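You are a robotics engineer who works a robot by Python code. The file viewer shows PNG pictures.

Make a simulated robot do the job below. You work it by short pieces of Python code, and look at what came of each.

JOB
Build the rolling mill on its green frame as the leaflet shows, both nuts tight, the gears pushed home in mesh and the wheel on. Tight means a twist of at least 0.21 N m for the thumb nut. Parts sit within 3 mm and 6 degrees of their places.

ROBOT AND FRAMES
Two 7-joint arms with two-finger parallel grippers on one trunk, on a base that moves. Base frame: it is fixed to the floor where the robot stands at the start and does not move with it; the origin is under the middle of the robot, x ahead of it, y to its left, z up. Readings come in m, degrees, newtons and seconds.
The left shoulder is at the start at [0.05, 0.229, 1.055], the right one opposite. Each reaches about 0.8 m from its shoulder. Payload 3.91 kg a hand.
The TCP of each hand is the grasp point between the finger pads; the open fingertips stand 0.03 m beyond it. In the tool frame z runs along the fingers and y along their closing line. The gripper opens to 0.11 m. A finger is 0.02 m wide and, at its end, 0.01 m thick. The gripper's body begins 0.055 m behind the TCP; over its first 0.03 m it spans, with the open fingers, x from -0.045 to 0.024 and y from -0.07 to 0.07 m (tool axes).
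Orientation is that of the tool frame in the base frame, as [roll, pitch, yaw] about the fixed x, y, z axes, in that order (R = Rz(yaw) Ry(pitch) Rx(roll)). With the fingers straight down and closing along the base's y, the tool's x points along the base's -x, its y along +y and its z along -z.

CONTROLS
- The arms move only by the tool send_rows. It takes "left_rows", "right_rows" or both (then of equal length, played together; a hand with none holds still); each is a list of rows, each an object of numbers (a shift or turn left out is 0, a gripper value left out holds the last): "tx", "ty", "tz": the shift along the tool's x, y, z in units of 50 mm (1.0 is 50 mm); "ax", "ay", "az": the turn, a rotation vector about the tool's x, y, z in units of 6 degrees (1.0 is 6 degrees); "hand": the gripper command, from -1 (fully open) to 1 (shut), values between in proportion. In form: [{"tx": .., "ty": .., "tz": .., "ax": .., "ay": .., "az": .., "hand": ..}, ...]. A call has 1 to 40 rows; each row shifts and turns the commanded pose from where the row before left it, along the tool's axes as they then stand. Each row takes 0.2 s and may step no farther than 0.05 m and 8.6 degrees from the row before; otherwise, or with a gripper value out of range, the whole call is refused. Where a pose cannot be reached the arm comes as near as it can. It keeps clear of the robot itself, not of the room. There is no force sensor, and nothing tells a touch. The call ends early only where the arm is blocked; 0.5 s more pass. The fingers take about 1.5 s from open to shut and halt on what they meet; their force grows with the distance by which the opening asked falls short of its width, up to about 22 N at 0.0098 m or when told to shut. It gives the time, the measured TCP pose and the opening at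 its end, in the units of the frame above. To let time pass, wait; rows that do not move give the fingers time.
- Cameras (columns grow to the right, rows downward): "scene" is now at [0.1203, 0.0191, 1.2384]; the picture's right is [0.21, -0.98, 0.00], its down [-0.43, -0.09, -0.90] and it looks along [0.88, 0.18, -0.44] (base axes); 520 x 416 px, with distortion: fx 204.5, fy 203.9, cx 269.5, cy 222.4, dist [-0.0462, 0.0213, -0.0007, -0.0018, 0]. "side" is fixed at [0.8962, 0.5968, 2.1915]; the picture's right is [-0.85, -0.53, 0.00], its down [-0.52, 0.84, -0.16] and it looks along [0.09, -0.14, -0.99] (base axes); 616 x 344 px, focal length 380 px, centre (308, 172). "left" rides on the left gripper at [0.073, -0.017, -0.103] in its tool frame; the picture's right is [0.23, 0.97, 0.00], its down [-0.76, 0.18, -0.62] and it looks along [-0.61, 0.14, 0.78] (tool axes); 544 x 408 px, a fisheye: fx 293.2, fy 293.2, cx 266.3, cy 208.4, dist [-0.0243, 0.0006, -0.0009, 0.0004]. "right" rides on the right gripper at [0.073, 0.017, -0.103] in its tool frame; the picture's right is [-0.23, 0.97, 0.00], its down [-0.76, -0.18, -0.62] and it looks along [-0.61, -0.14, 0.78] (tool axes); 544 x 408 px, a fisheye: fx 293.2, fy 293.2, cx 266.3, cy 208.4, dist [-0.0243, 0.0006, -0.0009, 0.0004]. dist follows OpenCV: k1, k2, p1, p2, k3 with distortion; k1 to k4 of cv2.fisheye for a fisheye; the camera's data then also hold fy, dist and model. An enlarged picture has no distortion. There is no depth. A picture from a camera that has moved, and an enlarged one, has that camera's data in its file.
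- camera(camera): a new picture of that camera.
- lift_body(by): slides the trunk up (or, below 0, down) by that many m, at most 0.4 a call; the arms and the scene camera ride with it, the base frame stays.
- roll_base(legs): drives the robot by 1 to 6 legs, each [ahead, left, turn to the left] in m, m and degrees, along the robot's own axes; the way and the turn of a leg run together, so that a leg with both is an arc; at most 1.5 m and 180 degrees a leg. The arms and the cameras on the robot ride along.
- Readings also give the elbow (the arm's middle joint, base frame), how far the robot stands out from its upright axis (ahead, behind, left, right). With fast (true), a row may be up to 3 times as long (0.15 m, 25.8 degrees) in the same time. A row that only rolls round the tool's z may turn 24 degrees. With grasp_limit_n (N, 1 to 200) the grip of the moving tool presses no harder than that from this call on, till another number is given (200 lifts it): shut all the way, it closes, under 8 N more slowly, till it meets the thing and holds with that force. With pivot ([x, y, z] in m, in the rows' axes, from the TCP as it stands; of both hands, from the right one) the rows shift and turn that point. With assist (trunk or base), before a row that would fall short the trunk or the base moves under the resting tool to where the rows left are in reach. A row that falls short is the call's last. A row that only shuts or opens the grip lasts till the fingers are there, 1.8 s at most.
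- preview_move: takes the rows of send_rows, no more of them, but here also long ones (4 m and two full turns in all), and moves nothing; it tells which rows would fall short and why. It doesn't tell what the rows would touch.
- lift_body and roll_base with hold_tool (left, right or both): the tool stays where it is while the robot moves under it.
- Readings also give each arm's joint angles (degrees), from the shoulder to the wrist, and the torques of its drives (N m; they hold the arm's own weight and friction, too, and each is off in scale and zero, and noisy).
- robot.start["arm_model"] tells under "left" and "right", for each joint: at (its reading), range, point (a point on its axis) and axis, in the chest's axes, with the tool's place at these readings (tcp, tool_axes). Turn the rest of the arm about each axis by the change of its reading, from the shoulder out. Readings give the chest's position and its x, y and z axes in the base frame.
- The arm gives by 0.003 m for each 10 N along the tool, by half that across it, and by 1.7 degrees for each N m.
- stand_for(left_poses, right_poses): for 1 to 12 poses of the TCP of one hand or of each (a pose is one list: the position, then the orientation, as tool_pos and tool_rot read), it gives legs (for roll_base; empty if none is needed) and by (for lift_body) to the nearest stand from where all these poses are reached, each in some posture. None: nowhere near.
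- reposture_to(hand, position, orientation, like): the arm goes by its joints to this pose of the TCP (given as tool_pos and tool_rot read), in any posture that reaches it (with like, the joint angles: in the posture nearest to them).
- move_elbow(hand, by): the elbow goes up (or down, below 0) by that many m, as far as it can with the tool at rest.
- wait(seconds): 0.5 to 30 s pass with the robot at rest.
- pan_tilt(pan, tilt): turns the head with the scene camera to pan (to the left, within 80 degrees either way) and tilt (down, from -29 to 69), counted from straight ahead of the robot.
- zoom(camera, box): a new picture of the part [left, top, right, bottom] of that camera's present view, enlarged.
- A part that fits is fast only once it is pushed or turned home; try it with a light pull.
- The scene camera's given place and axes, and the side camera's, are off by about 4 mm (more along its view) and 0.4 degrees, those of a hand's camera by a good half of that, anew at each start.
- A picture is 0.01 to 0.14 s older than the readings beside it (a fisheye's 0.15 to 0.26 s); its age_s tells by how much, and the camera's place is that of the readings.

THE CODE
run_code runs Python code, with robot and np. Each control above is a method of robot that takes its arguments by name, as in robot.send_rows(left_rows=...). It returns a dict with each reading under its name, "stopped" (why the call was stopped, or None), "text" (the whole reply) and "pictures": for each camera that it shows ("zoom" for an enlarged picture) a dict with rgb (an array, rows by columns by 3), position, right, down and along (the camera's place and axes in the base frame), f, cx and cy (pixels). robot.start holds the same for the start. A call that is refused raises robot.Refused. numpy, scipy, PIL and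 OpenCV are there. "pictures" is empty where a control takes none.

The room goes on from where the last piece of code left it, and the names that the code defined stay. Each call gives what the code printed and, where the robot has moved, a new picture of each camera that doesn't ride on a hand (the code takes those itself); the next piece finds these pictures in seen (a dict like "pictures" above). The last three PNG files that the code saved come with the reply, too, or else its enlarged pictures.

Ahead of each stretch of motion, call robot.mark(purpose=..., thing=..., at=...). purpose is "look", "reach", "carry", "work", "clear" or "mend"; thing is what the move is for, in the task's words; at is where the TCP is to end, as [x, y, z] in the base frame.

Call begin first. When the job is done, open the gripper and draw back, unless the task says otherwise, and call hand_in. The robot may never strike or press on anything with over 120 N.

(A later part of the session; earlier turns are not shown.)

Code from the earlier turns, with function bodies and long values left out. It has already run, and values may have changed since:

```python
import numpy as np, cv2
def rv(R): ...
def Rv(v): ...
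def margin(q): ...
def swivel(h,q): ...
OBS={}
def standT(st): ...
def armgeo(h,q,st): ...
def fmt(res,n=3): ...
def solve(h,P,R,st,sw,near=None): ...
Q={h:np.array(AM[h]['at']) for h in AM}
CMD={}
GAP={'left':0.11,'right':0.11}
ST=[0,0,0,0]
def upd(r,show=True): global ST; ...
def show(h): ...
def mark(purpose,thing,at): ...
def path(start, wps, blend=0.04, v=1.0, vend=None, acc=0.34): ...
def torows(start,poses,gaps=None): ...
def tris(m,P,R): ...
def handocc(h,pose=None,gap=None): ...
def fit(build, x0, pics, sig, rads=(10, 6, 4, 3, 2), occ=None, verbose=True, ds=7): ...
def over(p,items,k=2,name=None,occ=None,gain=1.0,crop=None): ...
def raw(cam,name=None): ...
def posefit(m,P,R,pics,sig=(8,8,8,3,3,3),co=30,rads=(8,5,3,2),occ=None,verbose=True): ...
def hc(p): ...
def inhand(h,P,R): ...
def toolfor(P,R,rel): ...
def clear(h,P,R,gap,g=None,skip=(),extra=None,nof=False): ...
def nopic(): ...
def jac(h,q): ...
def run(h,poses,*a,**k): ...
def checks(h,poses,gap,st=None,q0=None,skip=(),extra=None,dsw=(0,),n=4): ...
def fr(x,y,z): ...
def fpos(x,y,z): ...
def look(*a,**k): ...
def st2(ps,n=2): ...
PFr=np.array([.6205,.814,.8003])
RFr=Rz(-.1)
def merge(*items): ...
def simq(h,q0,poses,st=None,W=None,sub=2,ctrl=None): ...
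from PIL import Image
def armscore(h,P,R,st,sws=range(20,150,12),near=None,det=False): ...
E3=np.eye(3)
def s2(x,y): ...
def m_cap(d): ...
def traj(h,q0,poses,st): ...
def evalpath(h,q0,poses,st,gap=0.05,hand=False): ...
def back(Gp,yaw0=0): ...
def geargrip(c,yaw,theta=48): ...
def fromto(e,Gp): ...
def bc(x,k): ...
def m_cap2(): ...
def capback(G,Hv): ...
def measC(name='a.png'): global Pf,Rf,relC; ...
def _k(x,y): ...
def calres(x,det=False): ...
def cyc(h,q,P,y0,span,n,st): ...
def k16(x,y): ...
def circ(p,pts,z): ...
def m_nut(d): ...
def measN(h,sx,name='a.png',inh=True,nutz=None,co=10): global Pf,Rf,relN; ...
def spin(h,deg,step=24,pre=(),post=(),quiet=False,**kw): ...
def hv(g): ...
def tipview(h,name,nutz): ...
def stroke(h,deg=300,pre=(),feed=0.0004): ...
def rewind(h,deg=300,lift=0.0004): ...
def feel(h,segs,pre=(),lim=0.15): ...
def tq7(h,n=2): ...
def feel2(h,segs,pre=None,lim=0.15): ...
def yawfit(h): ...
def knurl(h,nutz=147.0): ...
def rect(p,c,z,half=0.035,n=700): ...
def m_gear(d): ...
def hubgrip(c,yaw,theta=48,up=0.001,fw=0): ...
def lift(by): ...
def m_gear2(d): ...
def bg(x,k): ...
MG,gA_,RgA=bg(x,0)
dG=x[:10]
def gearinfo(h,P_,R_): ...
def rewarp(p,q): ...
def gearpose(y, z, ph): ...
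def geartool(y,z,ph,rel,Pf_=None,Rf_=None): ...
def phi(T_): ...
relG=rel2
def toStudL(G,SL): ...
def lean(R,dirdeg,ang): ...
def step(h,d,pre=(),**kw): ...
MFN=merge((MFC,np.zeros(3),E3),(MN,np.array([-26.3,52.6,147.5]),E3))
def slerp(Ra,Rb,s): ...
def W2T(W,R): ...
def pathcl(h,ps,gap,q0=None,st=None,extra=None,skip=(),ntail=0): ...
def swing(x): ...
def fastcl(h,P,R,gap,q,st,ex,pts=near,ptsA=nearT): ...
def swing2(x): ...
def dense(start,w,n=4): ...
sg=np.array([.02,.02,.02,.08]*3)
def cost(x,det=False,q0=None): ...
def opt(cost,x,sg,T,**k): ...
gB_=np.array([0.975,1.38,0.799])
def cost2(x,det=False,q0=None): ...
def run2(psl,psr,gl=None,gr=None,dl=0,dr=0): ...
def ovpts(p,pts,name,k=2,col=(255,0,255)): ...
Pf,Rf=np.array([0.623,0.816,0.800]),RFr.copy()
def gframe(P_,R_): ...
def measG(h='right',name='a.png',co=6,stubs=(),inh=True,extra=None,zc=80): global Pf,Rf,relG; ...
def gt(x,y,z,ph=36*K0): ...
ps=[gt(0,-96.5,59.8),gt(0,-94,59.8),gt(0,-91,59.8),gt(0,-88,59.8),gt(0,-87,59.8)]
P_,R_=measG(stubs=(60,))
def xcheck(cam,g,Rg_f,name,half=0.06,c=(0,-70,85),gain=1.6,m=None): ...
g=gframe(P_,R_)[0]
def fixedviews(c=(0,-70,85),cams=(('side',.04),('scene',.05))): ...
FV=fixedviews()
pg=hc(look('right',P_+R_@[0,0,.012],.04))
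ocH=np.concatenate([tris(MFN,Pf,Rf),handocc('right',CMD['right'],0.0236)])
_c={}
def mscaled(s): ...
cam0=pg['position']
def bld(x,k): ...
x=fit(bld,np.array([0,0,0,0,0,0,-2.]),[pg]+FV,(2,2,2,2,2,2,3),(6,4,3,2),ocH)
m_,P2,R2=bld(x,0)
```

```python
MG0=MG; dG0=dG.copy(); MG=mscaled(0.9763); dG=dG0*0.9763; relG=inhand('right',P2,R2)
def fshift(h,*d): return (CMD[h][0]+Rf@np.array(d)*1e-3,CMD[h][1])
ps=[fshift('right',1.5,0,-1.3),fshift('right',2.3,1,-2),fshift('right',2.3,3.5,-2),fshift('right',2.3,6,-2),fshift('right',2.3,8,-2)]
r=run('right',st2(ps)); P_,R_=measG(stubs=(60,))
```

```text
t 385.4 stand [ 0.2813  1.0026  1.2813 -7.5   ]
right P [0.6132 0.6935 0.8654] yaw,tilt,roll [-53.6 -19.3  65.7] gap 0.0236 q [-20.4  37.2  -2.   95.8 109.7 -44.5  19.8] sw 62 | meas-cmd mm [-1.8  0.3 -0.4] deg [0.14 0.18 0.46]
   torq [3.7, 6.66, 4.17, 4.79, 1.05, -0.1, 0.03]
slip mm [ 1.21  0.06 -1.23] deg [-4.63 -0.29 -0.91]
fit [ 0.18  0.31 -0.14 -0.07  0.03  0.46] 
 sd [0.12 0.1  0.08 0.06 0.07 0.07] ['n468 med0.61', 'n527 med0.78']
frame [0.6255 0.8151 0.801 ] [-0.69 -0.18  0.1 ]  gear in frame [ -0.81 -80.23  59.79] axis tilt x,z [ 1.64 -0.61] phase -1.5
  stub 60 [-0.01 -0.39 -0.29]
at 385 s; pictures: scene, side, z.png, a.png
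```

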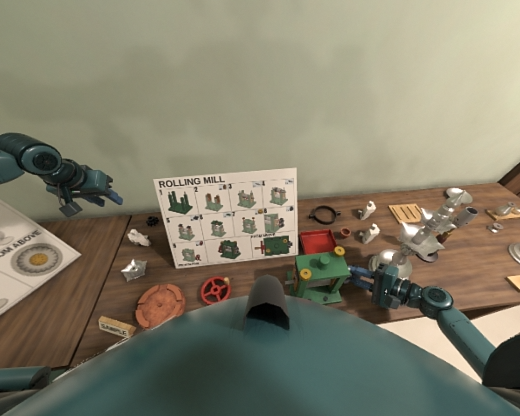

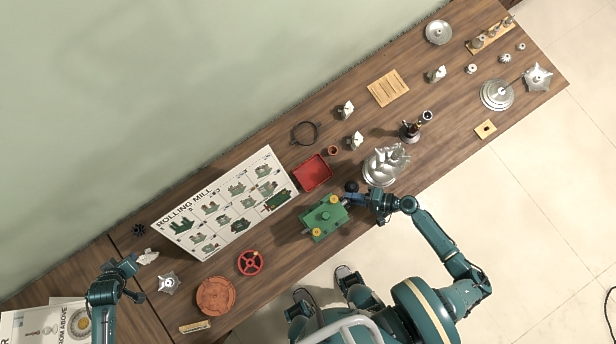

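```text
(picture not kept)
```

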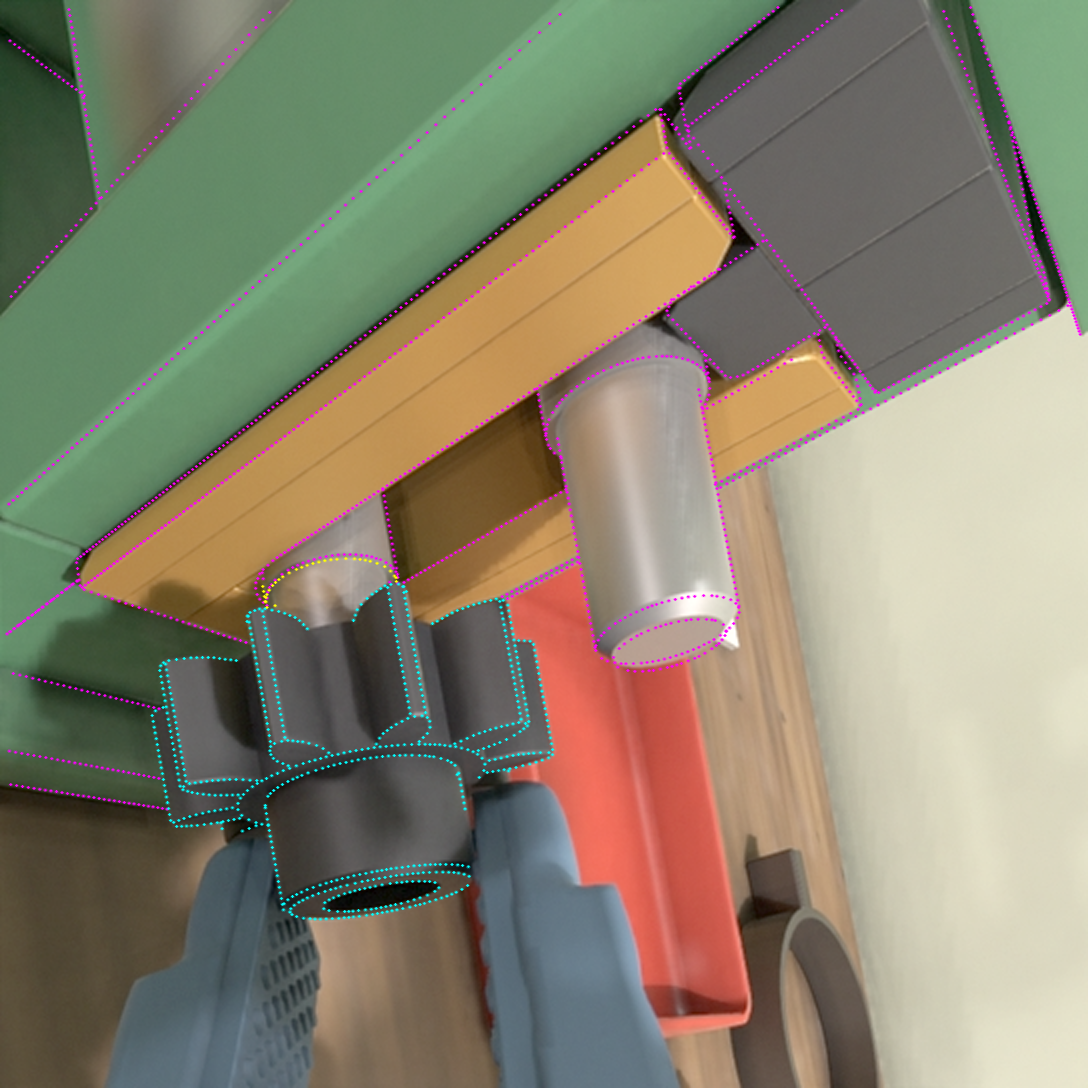

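```python
ps=[fshift('right',-0.3,d,0.2) for d in (2,5,8,10.5,12)]
r=run('right',st2(ps)); P_,R_=measG(stubs=())
```

```text
t 386.9 stand [ 0.2817  1.0025  1.2813 -7.5   ]
right P [0.6141 0.7039 0.8664] yaw,tilt,roll [-53.9 -19.2  65.6] gap 0.0236 q [-20.9  36.8  -3.   97.5 108.2 -42.7  21. ] sw 61 | meas-cmd mm [-0.8 -1.2  0.3] deg [0.01 0.2  0.19]
   torq [3.23, 5.21, 3.1, 5.95, 1.13, -0.51, -0.01]
slip mm [-0.27  0.15  0.16] deg [0.96 0.4  0.01]
fit [ 0.03 -0.02  0.14  0.17 -0.07  0.23] 
 sd [0.1  0.11 0.08 0.06 0.07 0.06] ['n460 med0.60', 'n451 med0.93']
frame [0.6254 0.8171 0.8011] [-0.46 -0.25  0.27]  gear in frame [ -0.85 -70.15  60.11] axis tilt x,z [ 0.4  -0.17] phase -1.6
at 387 s; pictures: scene, side, z.png, a.png
```

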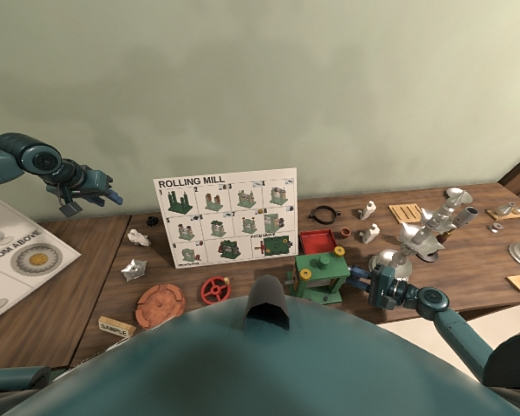

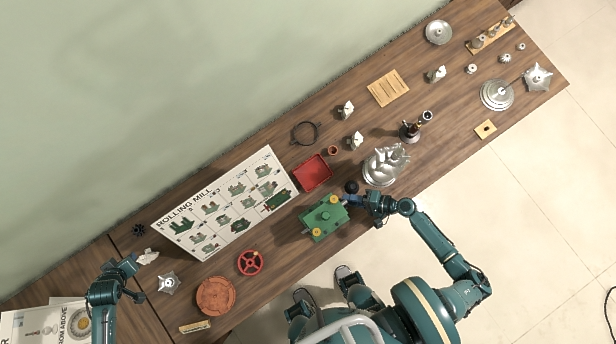

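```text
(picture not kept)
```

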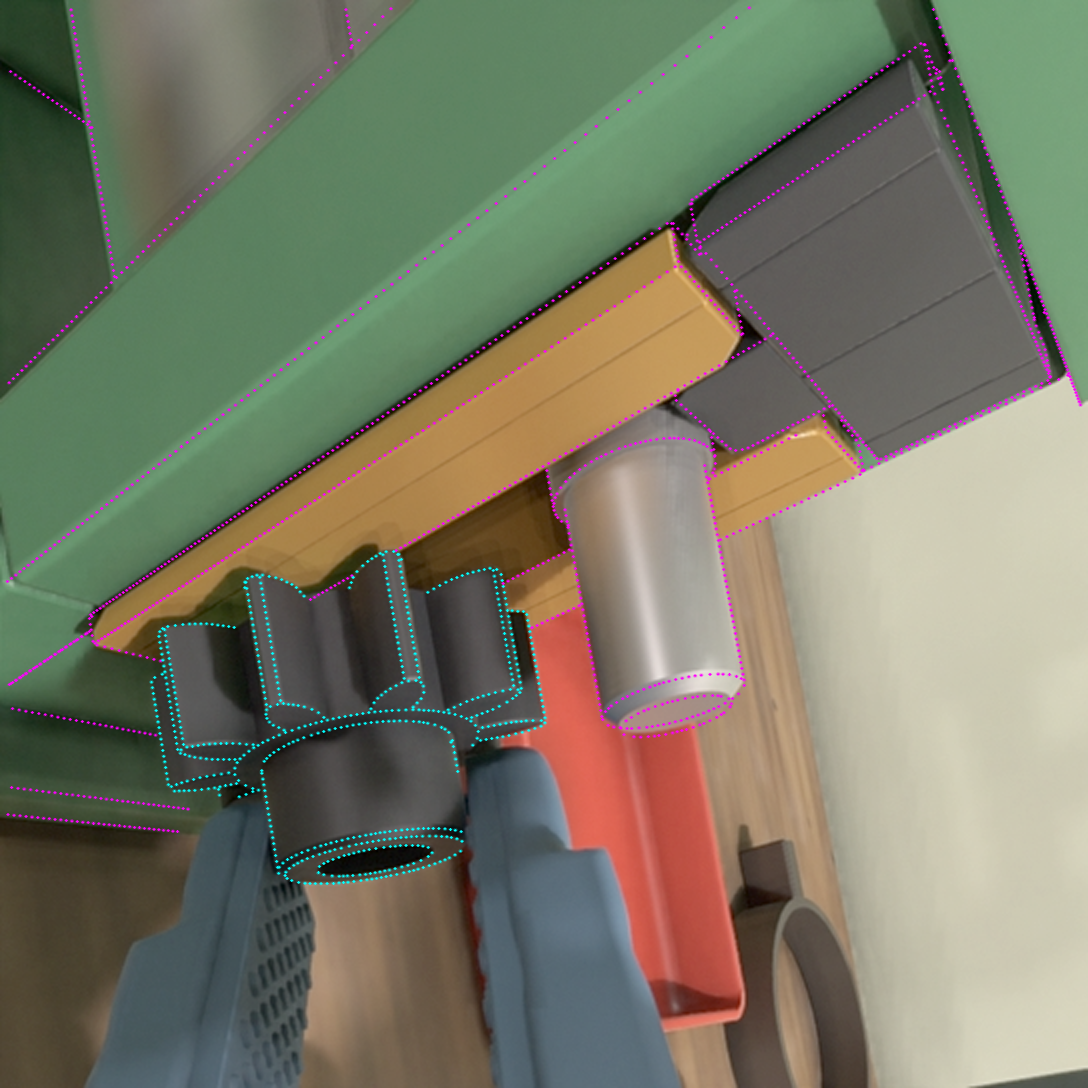

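```python
C0=CMD['right']
ps=[fshift('right',0.3*d/6,d,0) for d in (2,4,6)]
r=run('right',st2(ps,3)); P_,R_=measG(stubs=(100,))
```

```text
t 388.2 stand [ 0.2803  1.0026  1.2811 -7.5   ]
right P [0.6133 0.7052 0.8659] yaw,tilt,roll [-54.1 -19.   65.6] gap 0.0236 q [-21.   36.7  -3.2  97.9 107.6 -42.   21.4] sw 61 | meas-cmd mm [-2.  -5.9 -0.2] deg [-0.15  0.08 -0.01]
   torq [2.48, 3.07, -0.74, 8.08, 1.53, -1.32, 0.01]
slip mm [-0.01  0.04 -0.16] deg [-0.28 -0.02 -0.1 ]
fit [ 0.43  0.76  0.09 -0.12 -0.41  0.55] 
 sd [0.09 0.09 0.08 0.05 0.07 0.06] ['n461 med0.63', 'n427 med0.66']
frame [0.6255 0.8209 0.8009] [ 0.09 -0.66  0.16]  gear in frame [ -0.89 -68.21  60.28] axis tilt x,z [ 0.07 -0.44] phase -2.1
  stub 100 [ 0.08 -0.37 -0.05]
at 388 s; pictures: scene, side, z.png, a.png
```

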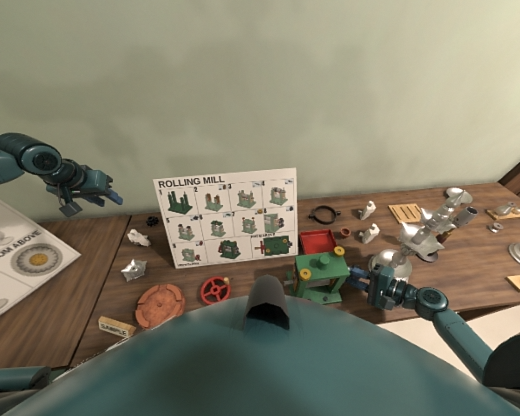

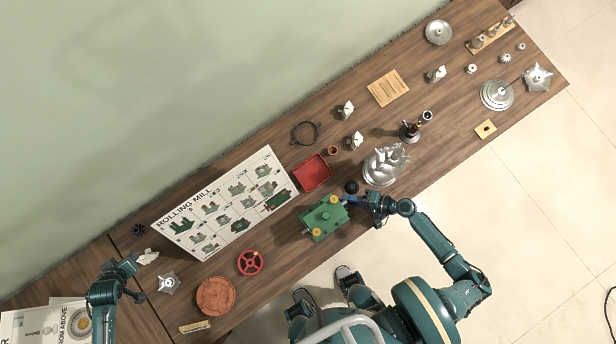

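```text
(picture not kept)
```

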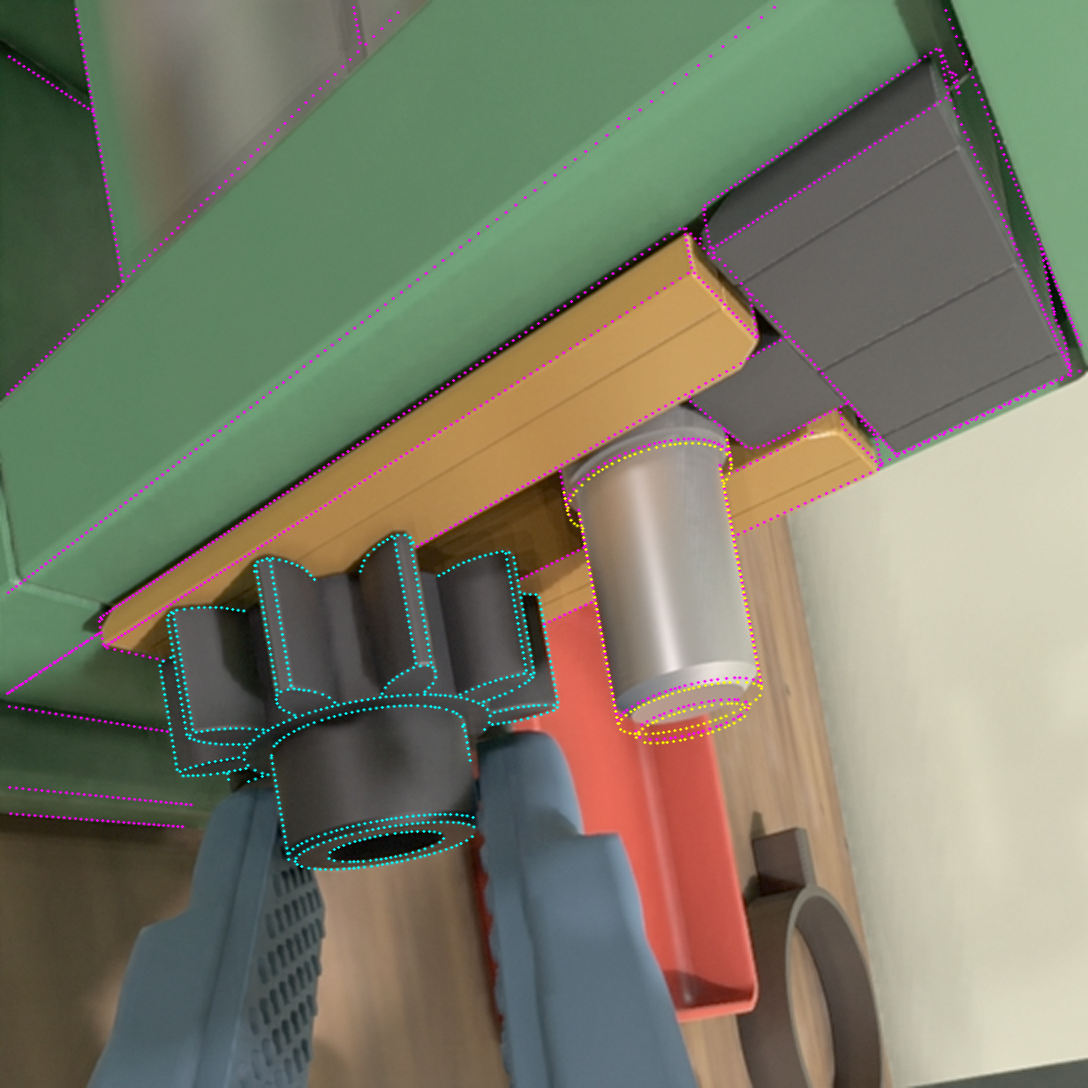

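```python
def force(h,tq,tq0):
    J,k=jac(h,Q[h]); Rs,ts=standT(ST); d=np.array(tq)-np.array(tq0); F=np.linalg.lstsq(J[:3].T,d,rcond=None)[0]; return Rs@F,(d-J[:3].T@F).round(2)
print(force('right',[2.48, 3.07, -0.74, 8.08, 1.53, -1.32, 0.01],[3.7, 6.66, 4.17, 4.79, 1.05, -0.1, 0.03]))
FV=fixedviews(c=(0,70,60),cams=(('side',.04),('scene',.05)))
over(FV[0],[(MFN,Pf,Rf)],2,'a.png',gain=1.2); over(FV[1],[(MFN,Pf,Rf)],2,'b.png',gain=1.2)
p=look('right',fpos(-15,-30,70),0.04); over(hc(p),[(MFN,Pf,Rf)],2,'c.png',gain=1.6)
```

```text
(array([-0.6444, 12.6717,  0.0438]), array([-0.28, -0.17,  0.09,  0.2 ,  0.04,  0.58, -0.02]))
at 388 s; pictures: a.png, b.png, c.png
```

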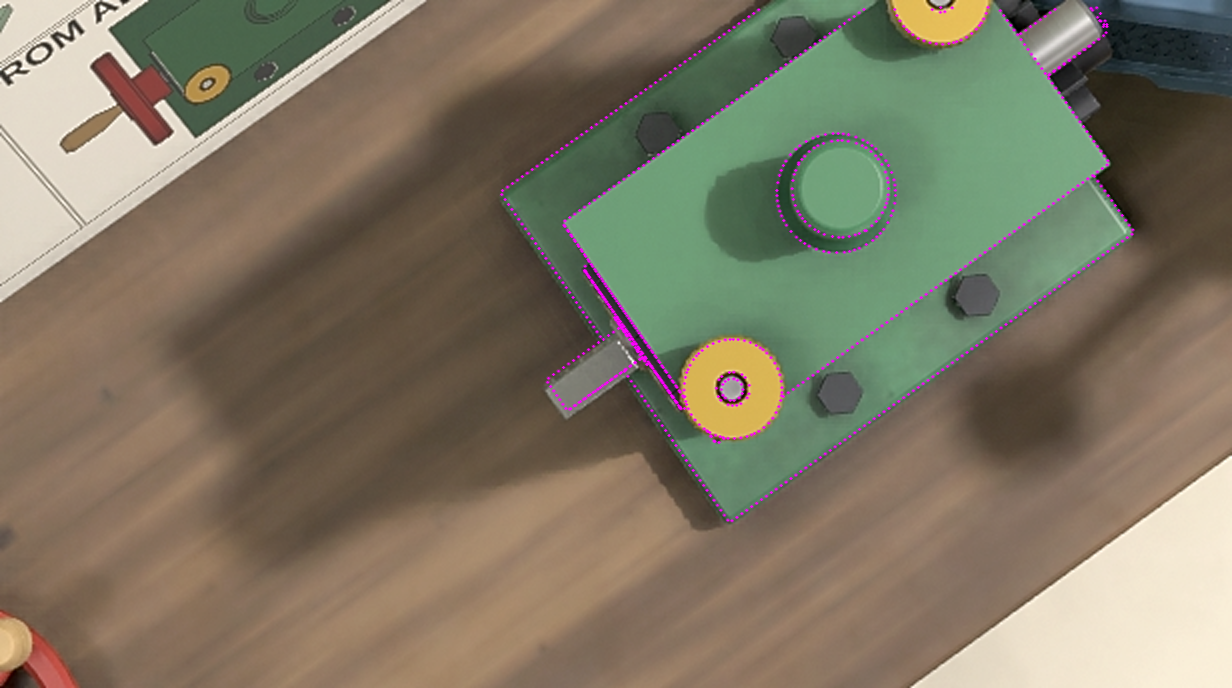

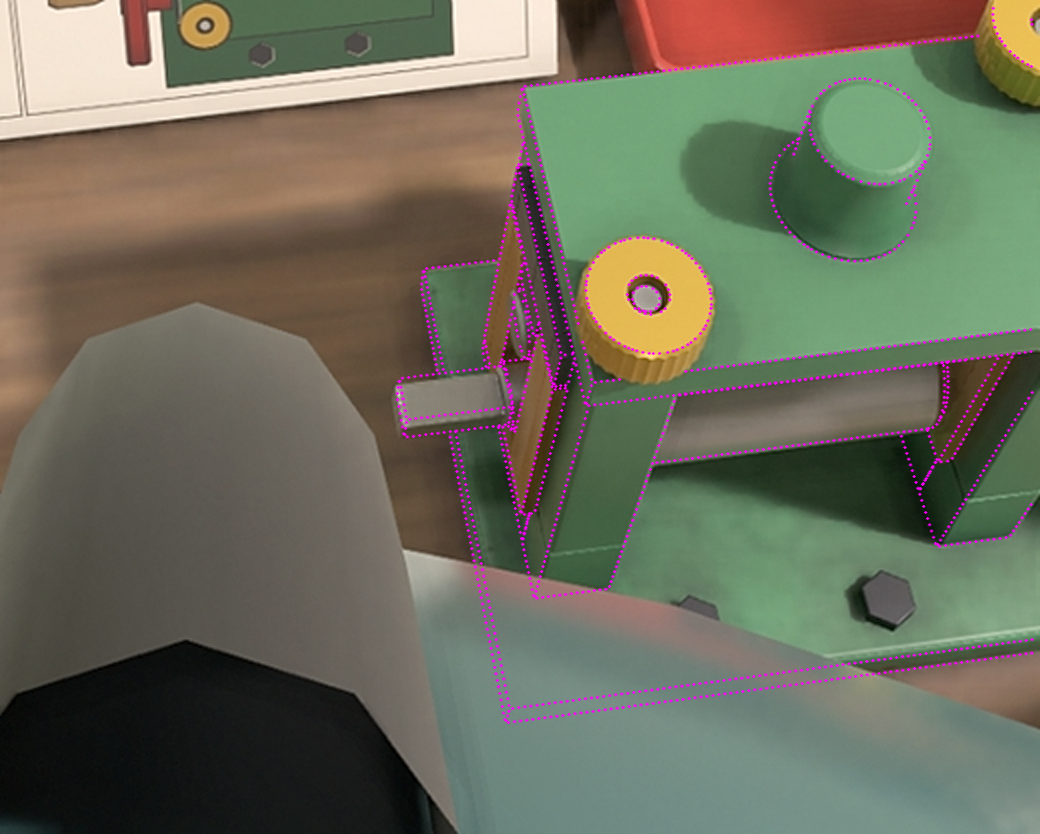

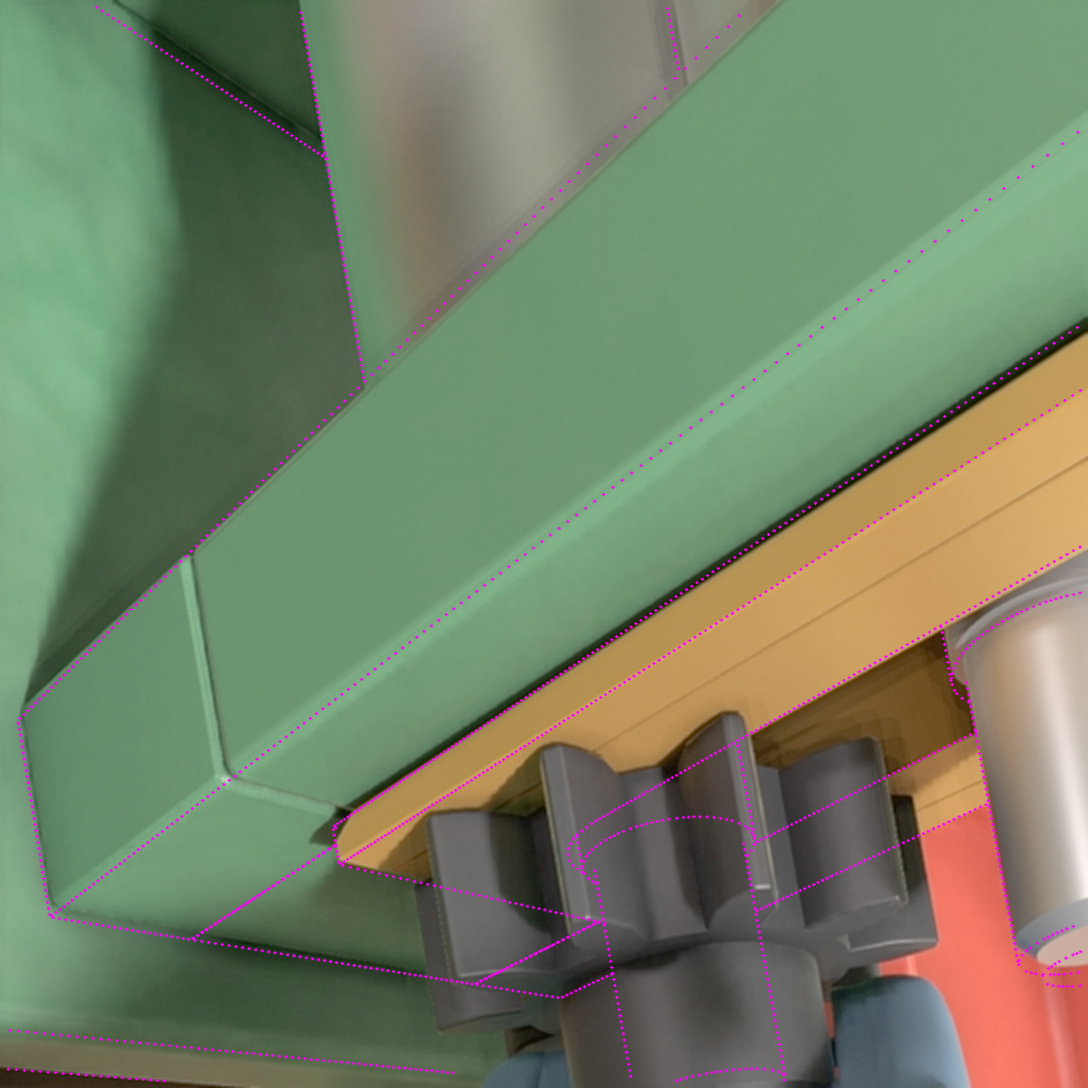

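```python
ps=[fshift('right',0,d,0) for d in (2,4,5.5)]
r=run('right',st2(ps,3)); P_,R_=measG(stubs=())
TQ0=[3.7, 6.66, 4.17, 4.79, 1.05, -0.1, 0.03]
print([k for k in r.keys()])
```

```text
t 389.5 stand [ 0.2804  1.0006  1.2807 -7.5   ]
right P [0.6138 0.7058 0.8662] yaw,tilt,roll [-54.6 -18.7  65.5] gap 0.0236 q [-21.3  36.7  -3.3  98.5 107.  -41.1  21.9] sw 61 | meas-cmd mm [ -1.5 -10.8   0.1] deg [-0.45 -0.02 -0.48]
   torq [2.32, 0.59, -4.88, 10.97, 2.08, -2.38, 0.03]
slip mm [-0.2  -0.07 -0.41] deg [-0.57 -0.11 -0.1 ]
fit [0.1  2.04 1.39 0.23 0.02 0.5 ] 
 sd [0.09 0.09 0.08 0.05 0.07 0.06] ['n448 med0.58', 'n436 med0.63']
frame [0.6246 0.8261 0.8013] [ 0.58 -0.65  0.39]  gear in frame [ -0.84 -68.1   60.23] axis tilt x,z [ 0.1  -0.47] phase -2.1
['stopped', 'text', 't', 'left_tool_pos', 'left_tool_rot', 'left_finger_gap', 'left_joint angles', 'left_joint torques', 'left_elbow', 'right_tool_pos', 'right_tool_rot', 'right_finger_gap', 'right_joint angles', 'right_joint torques', 'right_elbow', "right joints allow a turn about the tool's z of", 'trunk travel left (down, up)', 'robot x, y, heading', 'stands out', 'chest position', 'chest axes', 'head pan, tilt', 'pictures']
at 390 s; pictures: scene, side, z.png, a.png
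```

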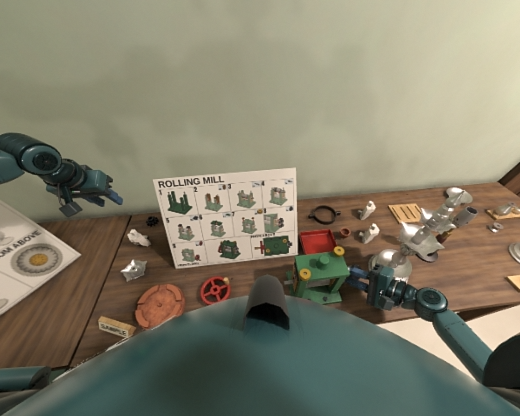

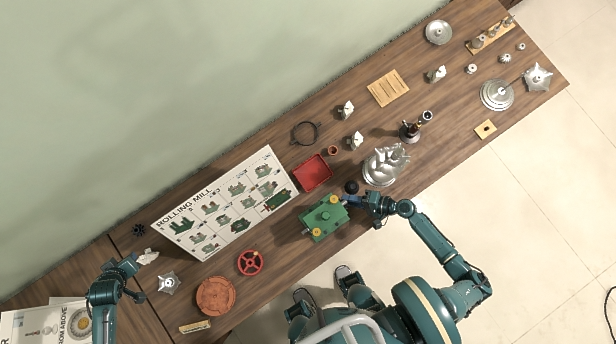

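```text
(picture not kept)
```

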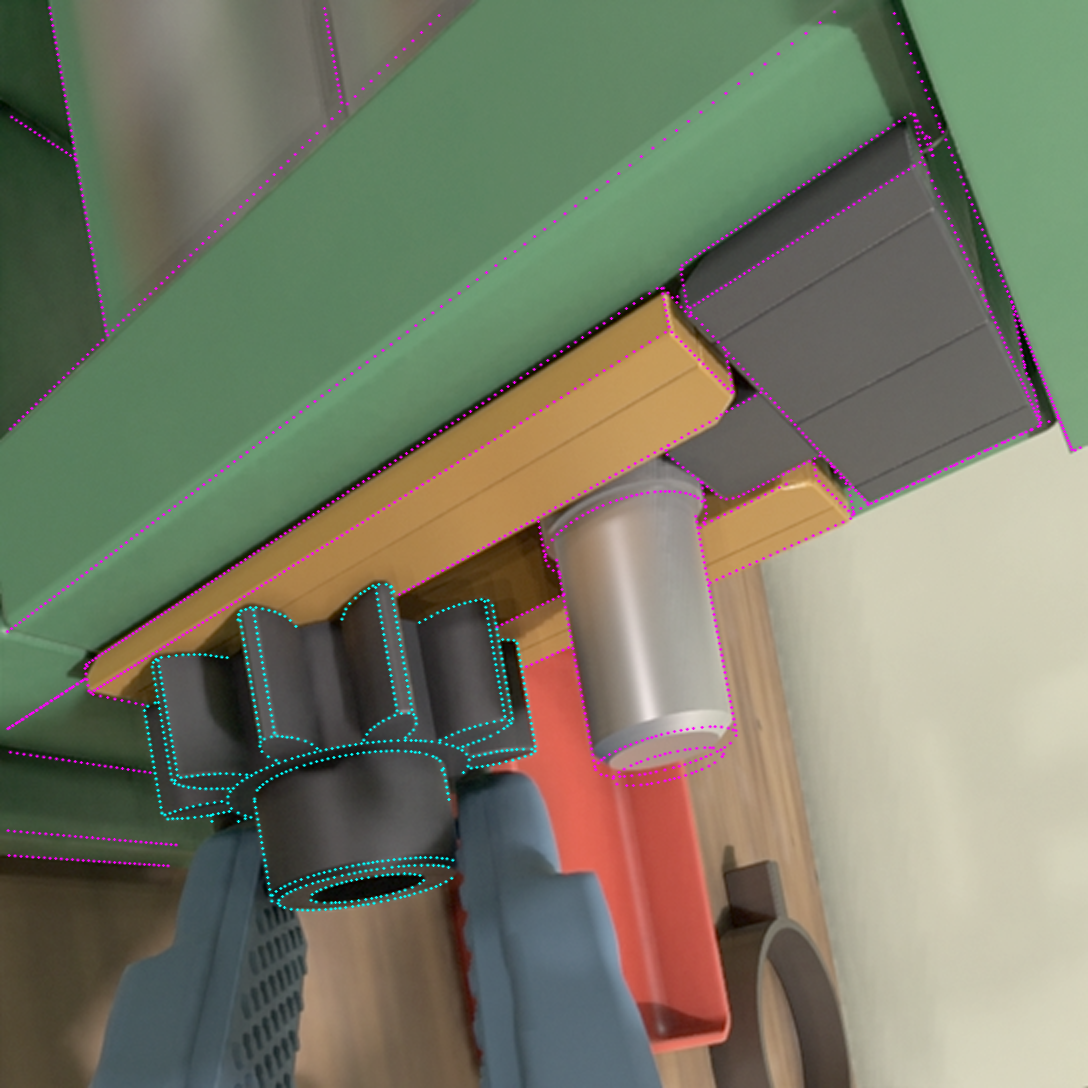

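```python
print(force('right',r['right_joint torques'],TQ0))
ps=[fshift('right',-0.3,-d,0) for d in (4,8,11,13,15,16.5)]
r=run('right',st2(ps,3)); P_,R_=measG(stubs=(100,)); print(force('right',r['right_joint torques'],TQ0))
```

```text
(array([-0.0746, 23.1569,  0.503 ]), array([-0.26,  0.14, -0.18,  0.27,  0.13,  0.87,  0.  ]))
t 391.4 stand [ 0.2813  1.0026  1.2814 -7.5   ]
right P [0.6149 0.7057 0.8661] yaw,tilt,roll [-53.4 -19.4  65.9] gap 0.0236 q [-20.6  36.5  -2.9  97.  108.5 -43.5  20.6] sw 61 | meas-cmd mm [-0.2  5.6  0.1] deg [0.34 0.09 0.59]
   torq [2.81, 8.71, 7.39, 2.99, 0.51, 0.55, 0.02]
slip mm [-0.17  0.01  0.37] deg [ 1.33  0.17 -0.03]
fit [ 1.25 -0.95 -1.57 -0.54 -0.1  -1.14] 
 sd [0.15 0.14 0.14 0.1  0.13 0.13] ['n203 med0.59', 'n154 med0.46']
frame [0.6265 0.8222 0.8003] [-0.55 -0.75 -0.15]  gear in frame [ -0.92 -81.14  60.2 ] axis tilt x,z [ 0.08 -0.33] phase -2.3
  stub 100 [-0.01 -0.04 -0.03]
(array([-3.9564, -8.5252,  1.4933]), array([-0.2 , -0.44,  0.37,  0.1 , -0.28,  0.04, -0.01]))
at 391 s; pictures: scene, side, z.png, a.png
```

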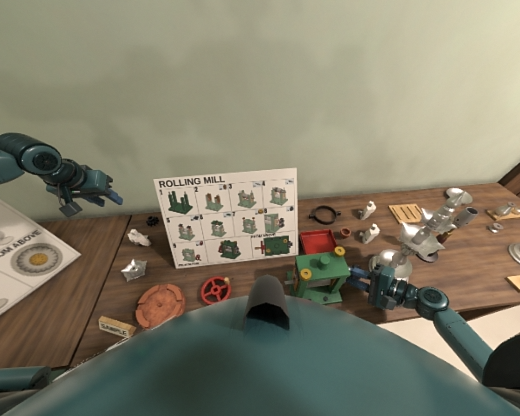

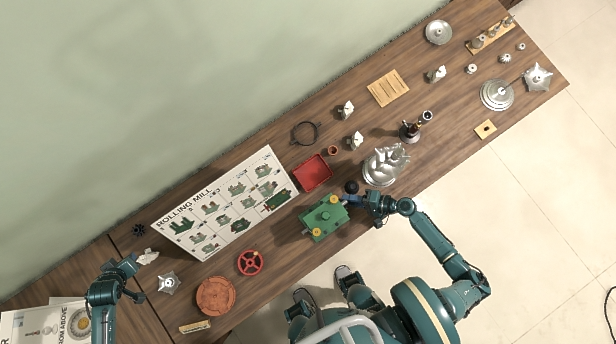

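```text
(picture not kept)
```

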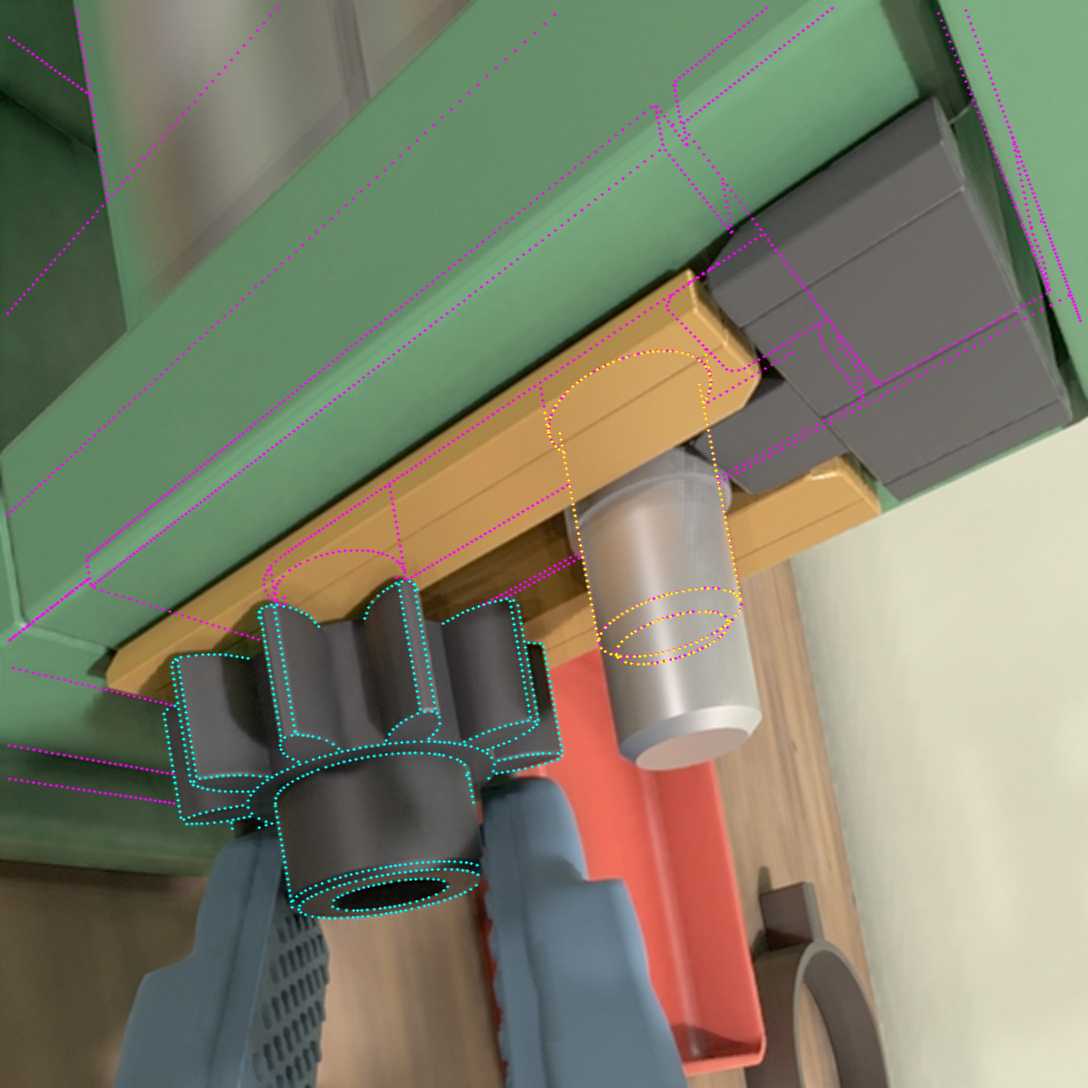

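```python
Pf=Pf+np.array([0,-0.012,0]); P_,R_=measG(stubs=(100,),co=8); gA_f=gframe(P_,R_)
SPOT=np.array([0.695,0.99,0.799])
for yw in (-15,0,15,30,45):
    G=hubgrip(SPOT,yw,48); b=armscore('right',*G,ST)
    q=solve('right',*G,ST,70); g=armgeo('right',q,ST)
    print(yw,(b[1],np.round(b[2]),round(b[3]*1000),round(b[4])) if b[1] is not None else None, '|',np.round(q),fmt(clear('right',*G,0.045,g,('table',)),4))
for yw,th in ((0,28),(10,28),(10,30),(15,30),(10,33),(20,33)):
    G=hubgrip(gB_,yw,th); q=solve('left',*G,ST,95,Q['left'])
    print(yw,th,None if q is None else (np.round(q),fmt(clear('left',*G,0.045,armgeo('left',q,ST),('table',)),5)))
p=raw('left'); Image.fromarray(p['rgb']).resize((1088,816),Image.LANCZOS).save('b.png')
```

```text
slip mm [-0.02  0.01 -0.  ] deg [ 0.03 -0.02  0.02]
fit [-0.5  -0.6   0.21  0.22  0.4  -0.3 ] 
 sd [0.11 0.11 0.08 0.06 0.07 0.06] ['n467 med0.67', 'n430 med0.93']
frame [0.6261 0.8101 0.8006] [-0.86 -0.34  0.07]  gear in frame [ -0.63 -68.83  60.2 ] axis tilt x,z [ 0.38 -0.08] phase -1.9
  stub 100 [ 0.18  1.24 -0.06]
-15 (20, array([ 16.,   1., -69.,  86., -32., -80.,  80.]), 66, 24) | [  48.    2. -108.   86.    2.  -89.  113.] fore/nutB 30, fore/frame 40, f+/leaflet 40, body/rollsin 44
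0 (20, array([ 12.,   7., -65.,  92., -29., -67.,  66.]), 54, 30) | [  48.   10. -107.   92.   -5.  -78.  102.] fore/nutB 23, body/rollsin 27, fore/frame 34, fore/cap 45
15 (20, array([  9.,  12., -59.,  97., -19., -55.,  47.]), 31, 35) | [  46.   17. -104.   97.   -8.  -64.   90.] body/rollsin 7, fore/nutB 13, fore/frame 24, box/bushes 27
30 (32, array([ 14.,  19., -61.,  98.,  -3., -45.,  33.]), 0, 42) | [ 44.  24. -98.  98.  -6. -48.  73.] fore/nutB -8, fore/frame 4, box/rollsin 5, flange/cap 7
45 (80, array([  50.,   27., -102.,   96.,    3.,  -32.,   61.]), -27, 45) | [ 42.  28. -92.  96.   9. -33.  47.] wrist/nutB -38, wrist/frame -31, flange/blockL -20, flange/cap -19
0 28 (array([ 60.,  33., -83.,  23.,  92., -35.,  -6.]), 'cam/stone4 13, f+/wall 43, wrist/leaflet 62, cam/star 68, flange/table 121')
10 28 (array([ 60.,  33., -84.,  27.,  80., -36.,  15.]), 'cam/stone4 14, f-/wall 37, wrist/leaflet 45, cam/star 74, flange/table 121')
10 30 (array([ 59.,  35., -83.,  31.,  75., -34.,  21.]), 'cam/stone4 11, f-/wall 38, wrist/leaflet 44, cam/star 69, flange/table 119')
15 30 (array([ 59.,  35., -84.,  31.,  70., -35.,  30.]), 'body/stone4 14, f-/wall 35, wrist/leaflet 36, cam/star 75, flange/table 119')
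10 33 (array([ 58.,  38., -83.,  36.,  68., -31.,  28.]), 'cam/stone4 8, f-/wall 38, wrist/leaflet 43, cam/star 63, flange/table 115')
20 33 (array([ 58.,  36., -84.,  36.,  59., -35.,  46.]), 'body/stone4 8, wrist/leaflet 25, f-/wall 33, cam/star 77, wrist/strut 112')
at 391 s; pictures: z.png, a.png, b.png
```

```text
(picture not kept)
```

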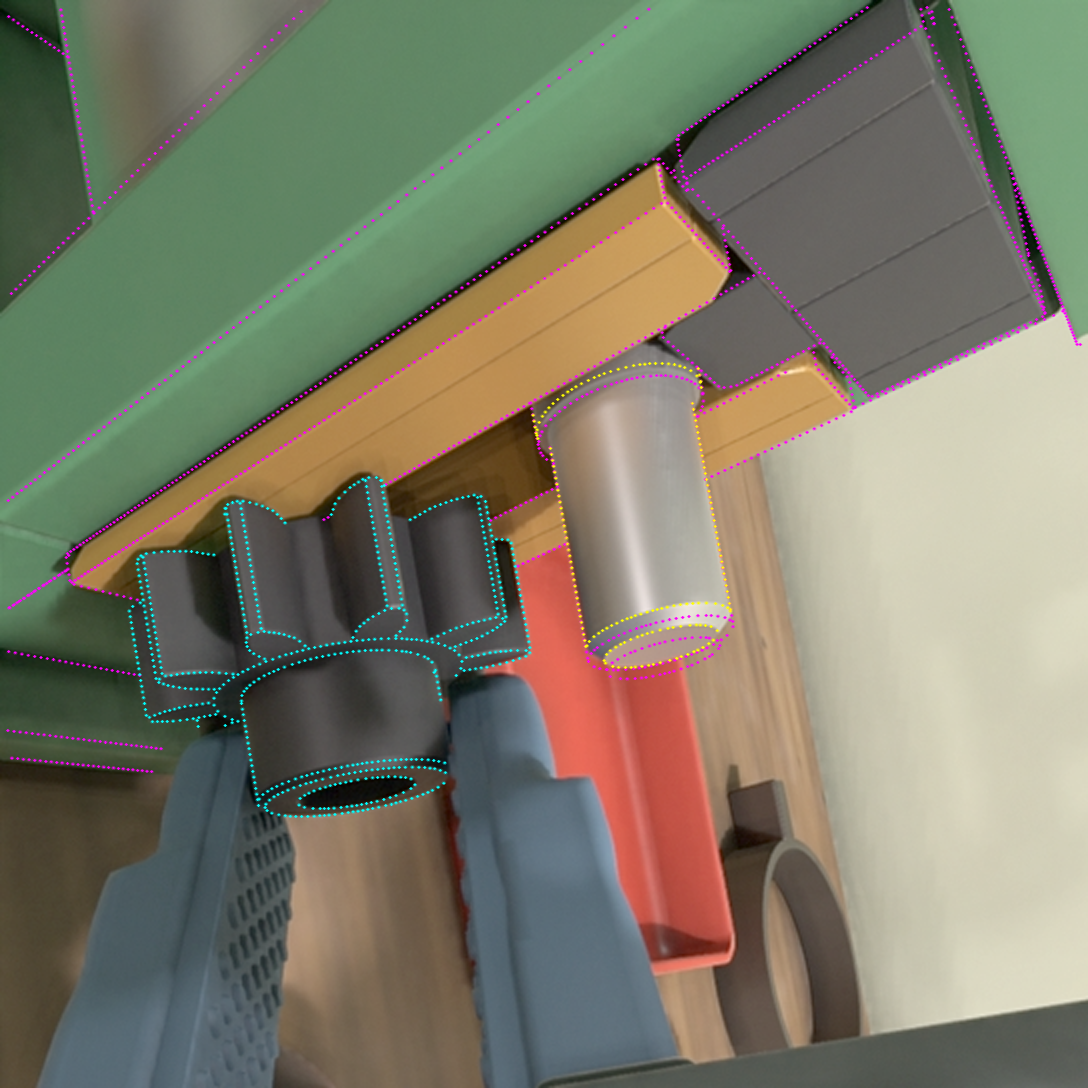

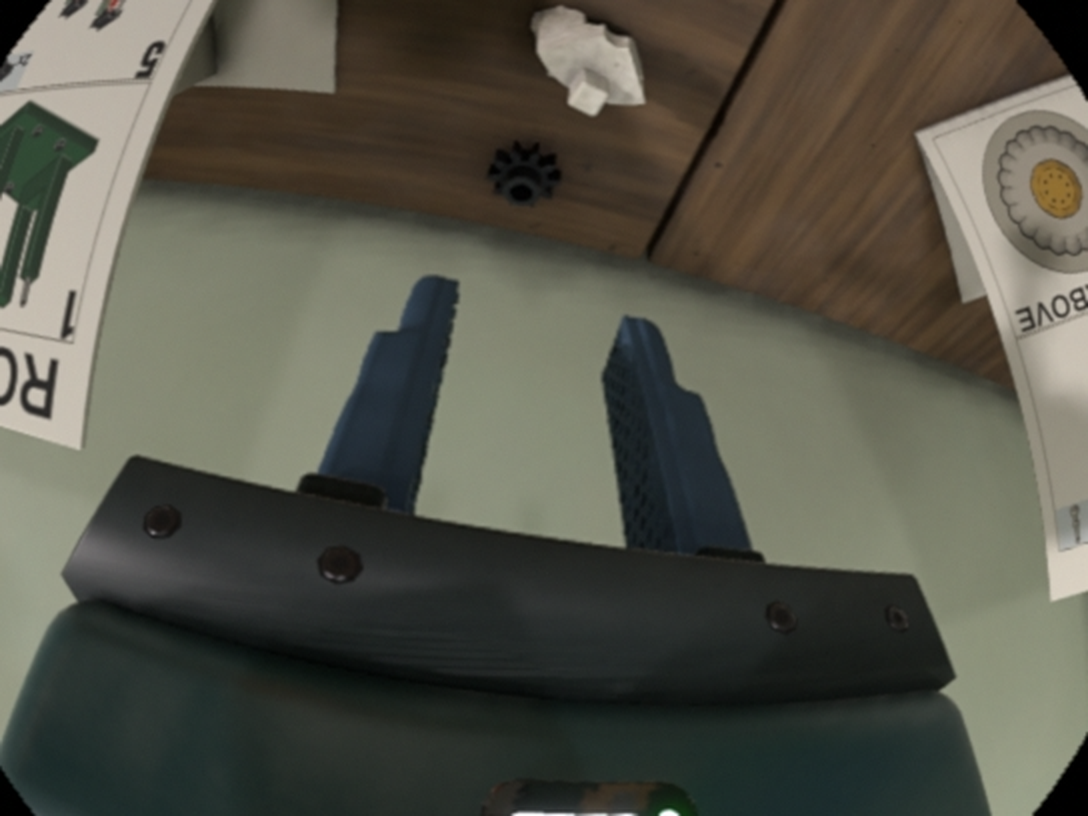

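```python
def mpts(m,P,R,step=6):
    pts=[]
    for a,b in m.E:
        n=max(1,int(np.linalg.norm(b-a)/step)); pts+=[a+(b-a)*t for t in np.arange(n+1)/n]
    pts=np.array(pts); _,i=np.unique(np.round(pts/4),axis=0,return_index=True); return pts[i]*1e-3@R.T+P
p_,r_=gearpose(-69,60,-2); OBS['gearA']=mpts(MG,PFr+RFr@p_,RFr@r_); print(len(OBS['gearA']))
th=np.linspace(0,2*np.pi,40,endpoint=False)
OBS['wheel']=np.vstack([np.c_[0.643+r_*np.cos(th),1.113+r_*np.sin(th),np.full(40,z_)] for r_ in (.045,.03) for z_ in (.813,.827)]+[np.c_[0.655+.008*np.cos(th[::5]),1.078+.008*np.sin(th[::5]),np.full(8,z_)] for z_ in np.arange(.83,.868,.006)])
SPOT=np.array([0.695,0.995,0.799]); GR=hubgrip(SPOT,-8,48)
Pn,Rn=fshift('right',0,5.3,0); z_=Rn[:,2]
print(np.degrees(np.linalg.norm(rv(Rn.T@GR[1]))))
OUT=(Pn-0.04*z_+[-0.004,-0.002,0.004],Rn)
def outpath(x): return [OUT]+[(np.array(x[4*i:4*i+3]),slerp(Rn,GR[1],np.clip(x[4*i+3],0,1))) for i in range(3)]+[(GR[0]+[-0.02,0,0.05],GR[1])]
near=np.vstack([OBS[k] for k in ('lamp','frame','cap','nutA','nutB','bell','rollsin','bushes','blockR','gearA','wheel')]+[OBS['leaflet'][::2]])[::2]
nearT=np.vstack([OBS[k][::4] for k in ('lamp','torch','leaflet')]+[OBS['cap'][::6],OBS['nutB'][::4]])
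def cost3(x,det=False):
    ps=path((Pn,Rn),outpath(x),blend=0.04); qs=simq('right',Q['right'],ps,ST)
    ce=np.array([fastcl('right',P,R,.034,q,ST,None,near,nearT) for q,(P,R) in list(zip(qs,ps))[3:]])
    c=ce[:-1,0].min(); e=ce[:,1].max(); mg=min(margin(q) for q in qs); q2=qs[:,1].max()
    L=sum(np.linalg.norm(a[0]-b[0]) for a,b in zip([CMD['right']]+ps,ps))
    J=max(0,0.026-c)*1000+e*500+max(0,12-mg)*0.7+max(0,q2-76)*0.8+L*25
    if det: print('c %.0f e %.0f m %.0f q2max %.0f L %.2f rows %d'%(c*1000,e*1000,mg,q2,L,len(ps)),np.round(qs[-1]),round(swivel('right',qs[-1])))
    return J
x=np.array([0.585,0.70,0.99,0.05,0.66,0.81,1.06,0.4,0.69,0.95,1.02,0.85]); cost3(x,True)
xo=opt(cost3,x,sg*.7,80)
ps=path((Pn,Rn),outpath(xo),blend=0.04); checks('right',ps,.034,skip=('gearA',),n=8)
```

```text
202
91.58490703460647
c 17 e 0 m 7 q2max 64 L 0.57 rows 18 [ 28.   8. -83. 100. -19. -90.  84.] 39
[np.float64(0.6), np.float64(0.7), np.float64(0.996), np.float64(0.056), np.float64(0.692), np.float64(0.769), np.float64(1.084), np.float64(0.371), np.float64(0.707), np.float64(0.915), np.float64(0.988), np.float64(0.847)] 14.722571798361564
c 26 e 0 m 13 q2max 66 L 0.59 rows 18 [ 27.   8. -82. 100. -19. -90.  83.] 37
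  rows 18 sw [62 73 70 53 46 39 37] margin 13 err 0.0000 qend [ 27   8 -82 100 -19 -90  83]
   dsw 0 f+@0/rollsin 3, f+@0/bushes 19, f+@0/frame 24, f-@5/nutA 26, f-@4/cap 28, f-@3/blockR 29, box@14/nutB 29, mot@3/lamp 32
at 391 s; pictures: none, as the robot has not moved
```

```python
mark('clear','gear',OUT[0])
rows=torows(CMD['right'],[fshift('right',0,3,0),(Pn,Rn),(Pn,Rn)])+[{'hand':hv(0.032)},{'tx':0.0}]+torows((Pn,Rn),st2(path((Pn,Rn),[OUT],v=0.6)))
print(rows[3],len(rows))
r=robot.send_rows(right_rows=rows); upd(r,False); print(r['stopped']); CMD['right']=OUT; GAP['right']=0.032; show('right')
Pf=Pf+np.array([0,0.005,0])
def measOn(h,gs,name='a.png',co=10,zc=80,pr=True):
    global Pf,Rf
    pw=look(h,fpos(-10,-55,75),0.10); pz=look(h,fpos(0,-78,zc),0.055); nopic()
    oc=np.concatenate([tris(MG,fpos(*(gearpose(*g)[0]*1e3)),Rf@gearpose(*g)[1]) for g in gs])
    Pf,Rf=posefit(MFN,Pf,Rf,[hc(pw),hc(pz)],sig=(3,3,3,.6,.6,.8),co=co,rads=(10,6,4,3,2),occ=oc)
    items=[(MFN,Pf,Rf)]; out=[]
    for g in gs:
        def b(x,k): p_,r_=gearpose(g[0]+x[1],g[1]+x[2],g[2]+x[3]); return MG,Pf+Rf@(p_+[x[0]*1e-3,0,0]),Rf@r_
        x=fit(b,np.zeros(4),[hc(pz)],(1,2,1,4),(10,6,4,3,2),None,False); print('  gear x,y,z,phase',(x+[0,*g]).round(2)); items.append(b(x,0)); out.append(x+[0,*g])
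    over(hc(pz),items,2,name,gain=1.6); return out
o=measOn('right',[(-68.8,60,-2)])
```

```text
{'hand': 0.4181818181818182} 11
None
right P [0.5833 0.6784 0.885 ] yaw,tilt,roll [-53.6 -19.3  65.7] gap 0.0323 q [-28.4  39.2   4.6 101.  112.7 -46.2  19. ] sw 68 | meas-cmd mm [-1.5  0.7 -0.5] deg [0.14 0.18 0.46]
   torq [2.13, 6.73, 4.4, 4.27, 0.87, 0.01, 0.06]
fit [-1.16 -1.21  0.4  -0.08  0.33  0.01] 
 sd [0.11 0.08 0.08 0.05 0.06 0.05] ['n550 med0.62', 'n476 med0.72']
  gear x,y,z,phase [ -0.25 -68.77  59.99  -0.32]
at 394 s; pictures: scene, side, z.png, a.png
```

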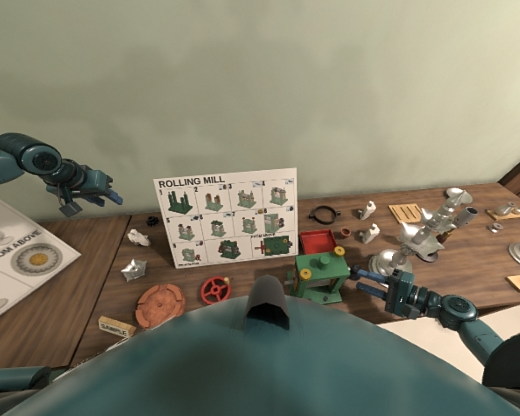

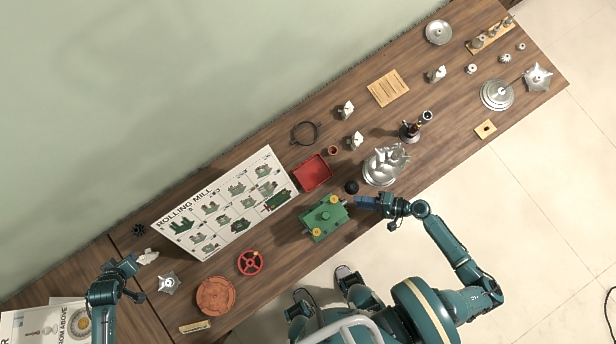

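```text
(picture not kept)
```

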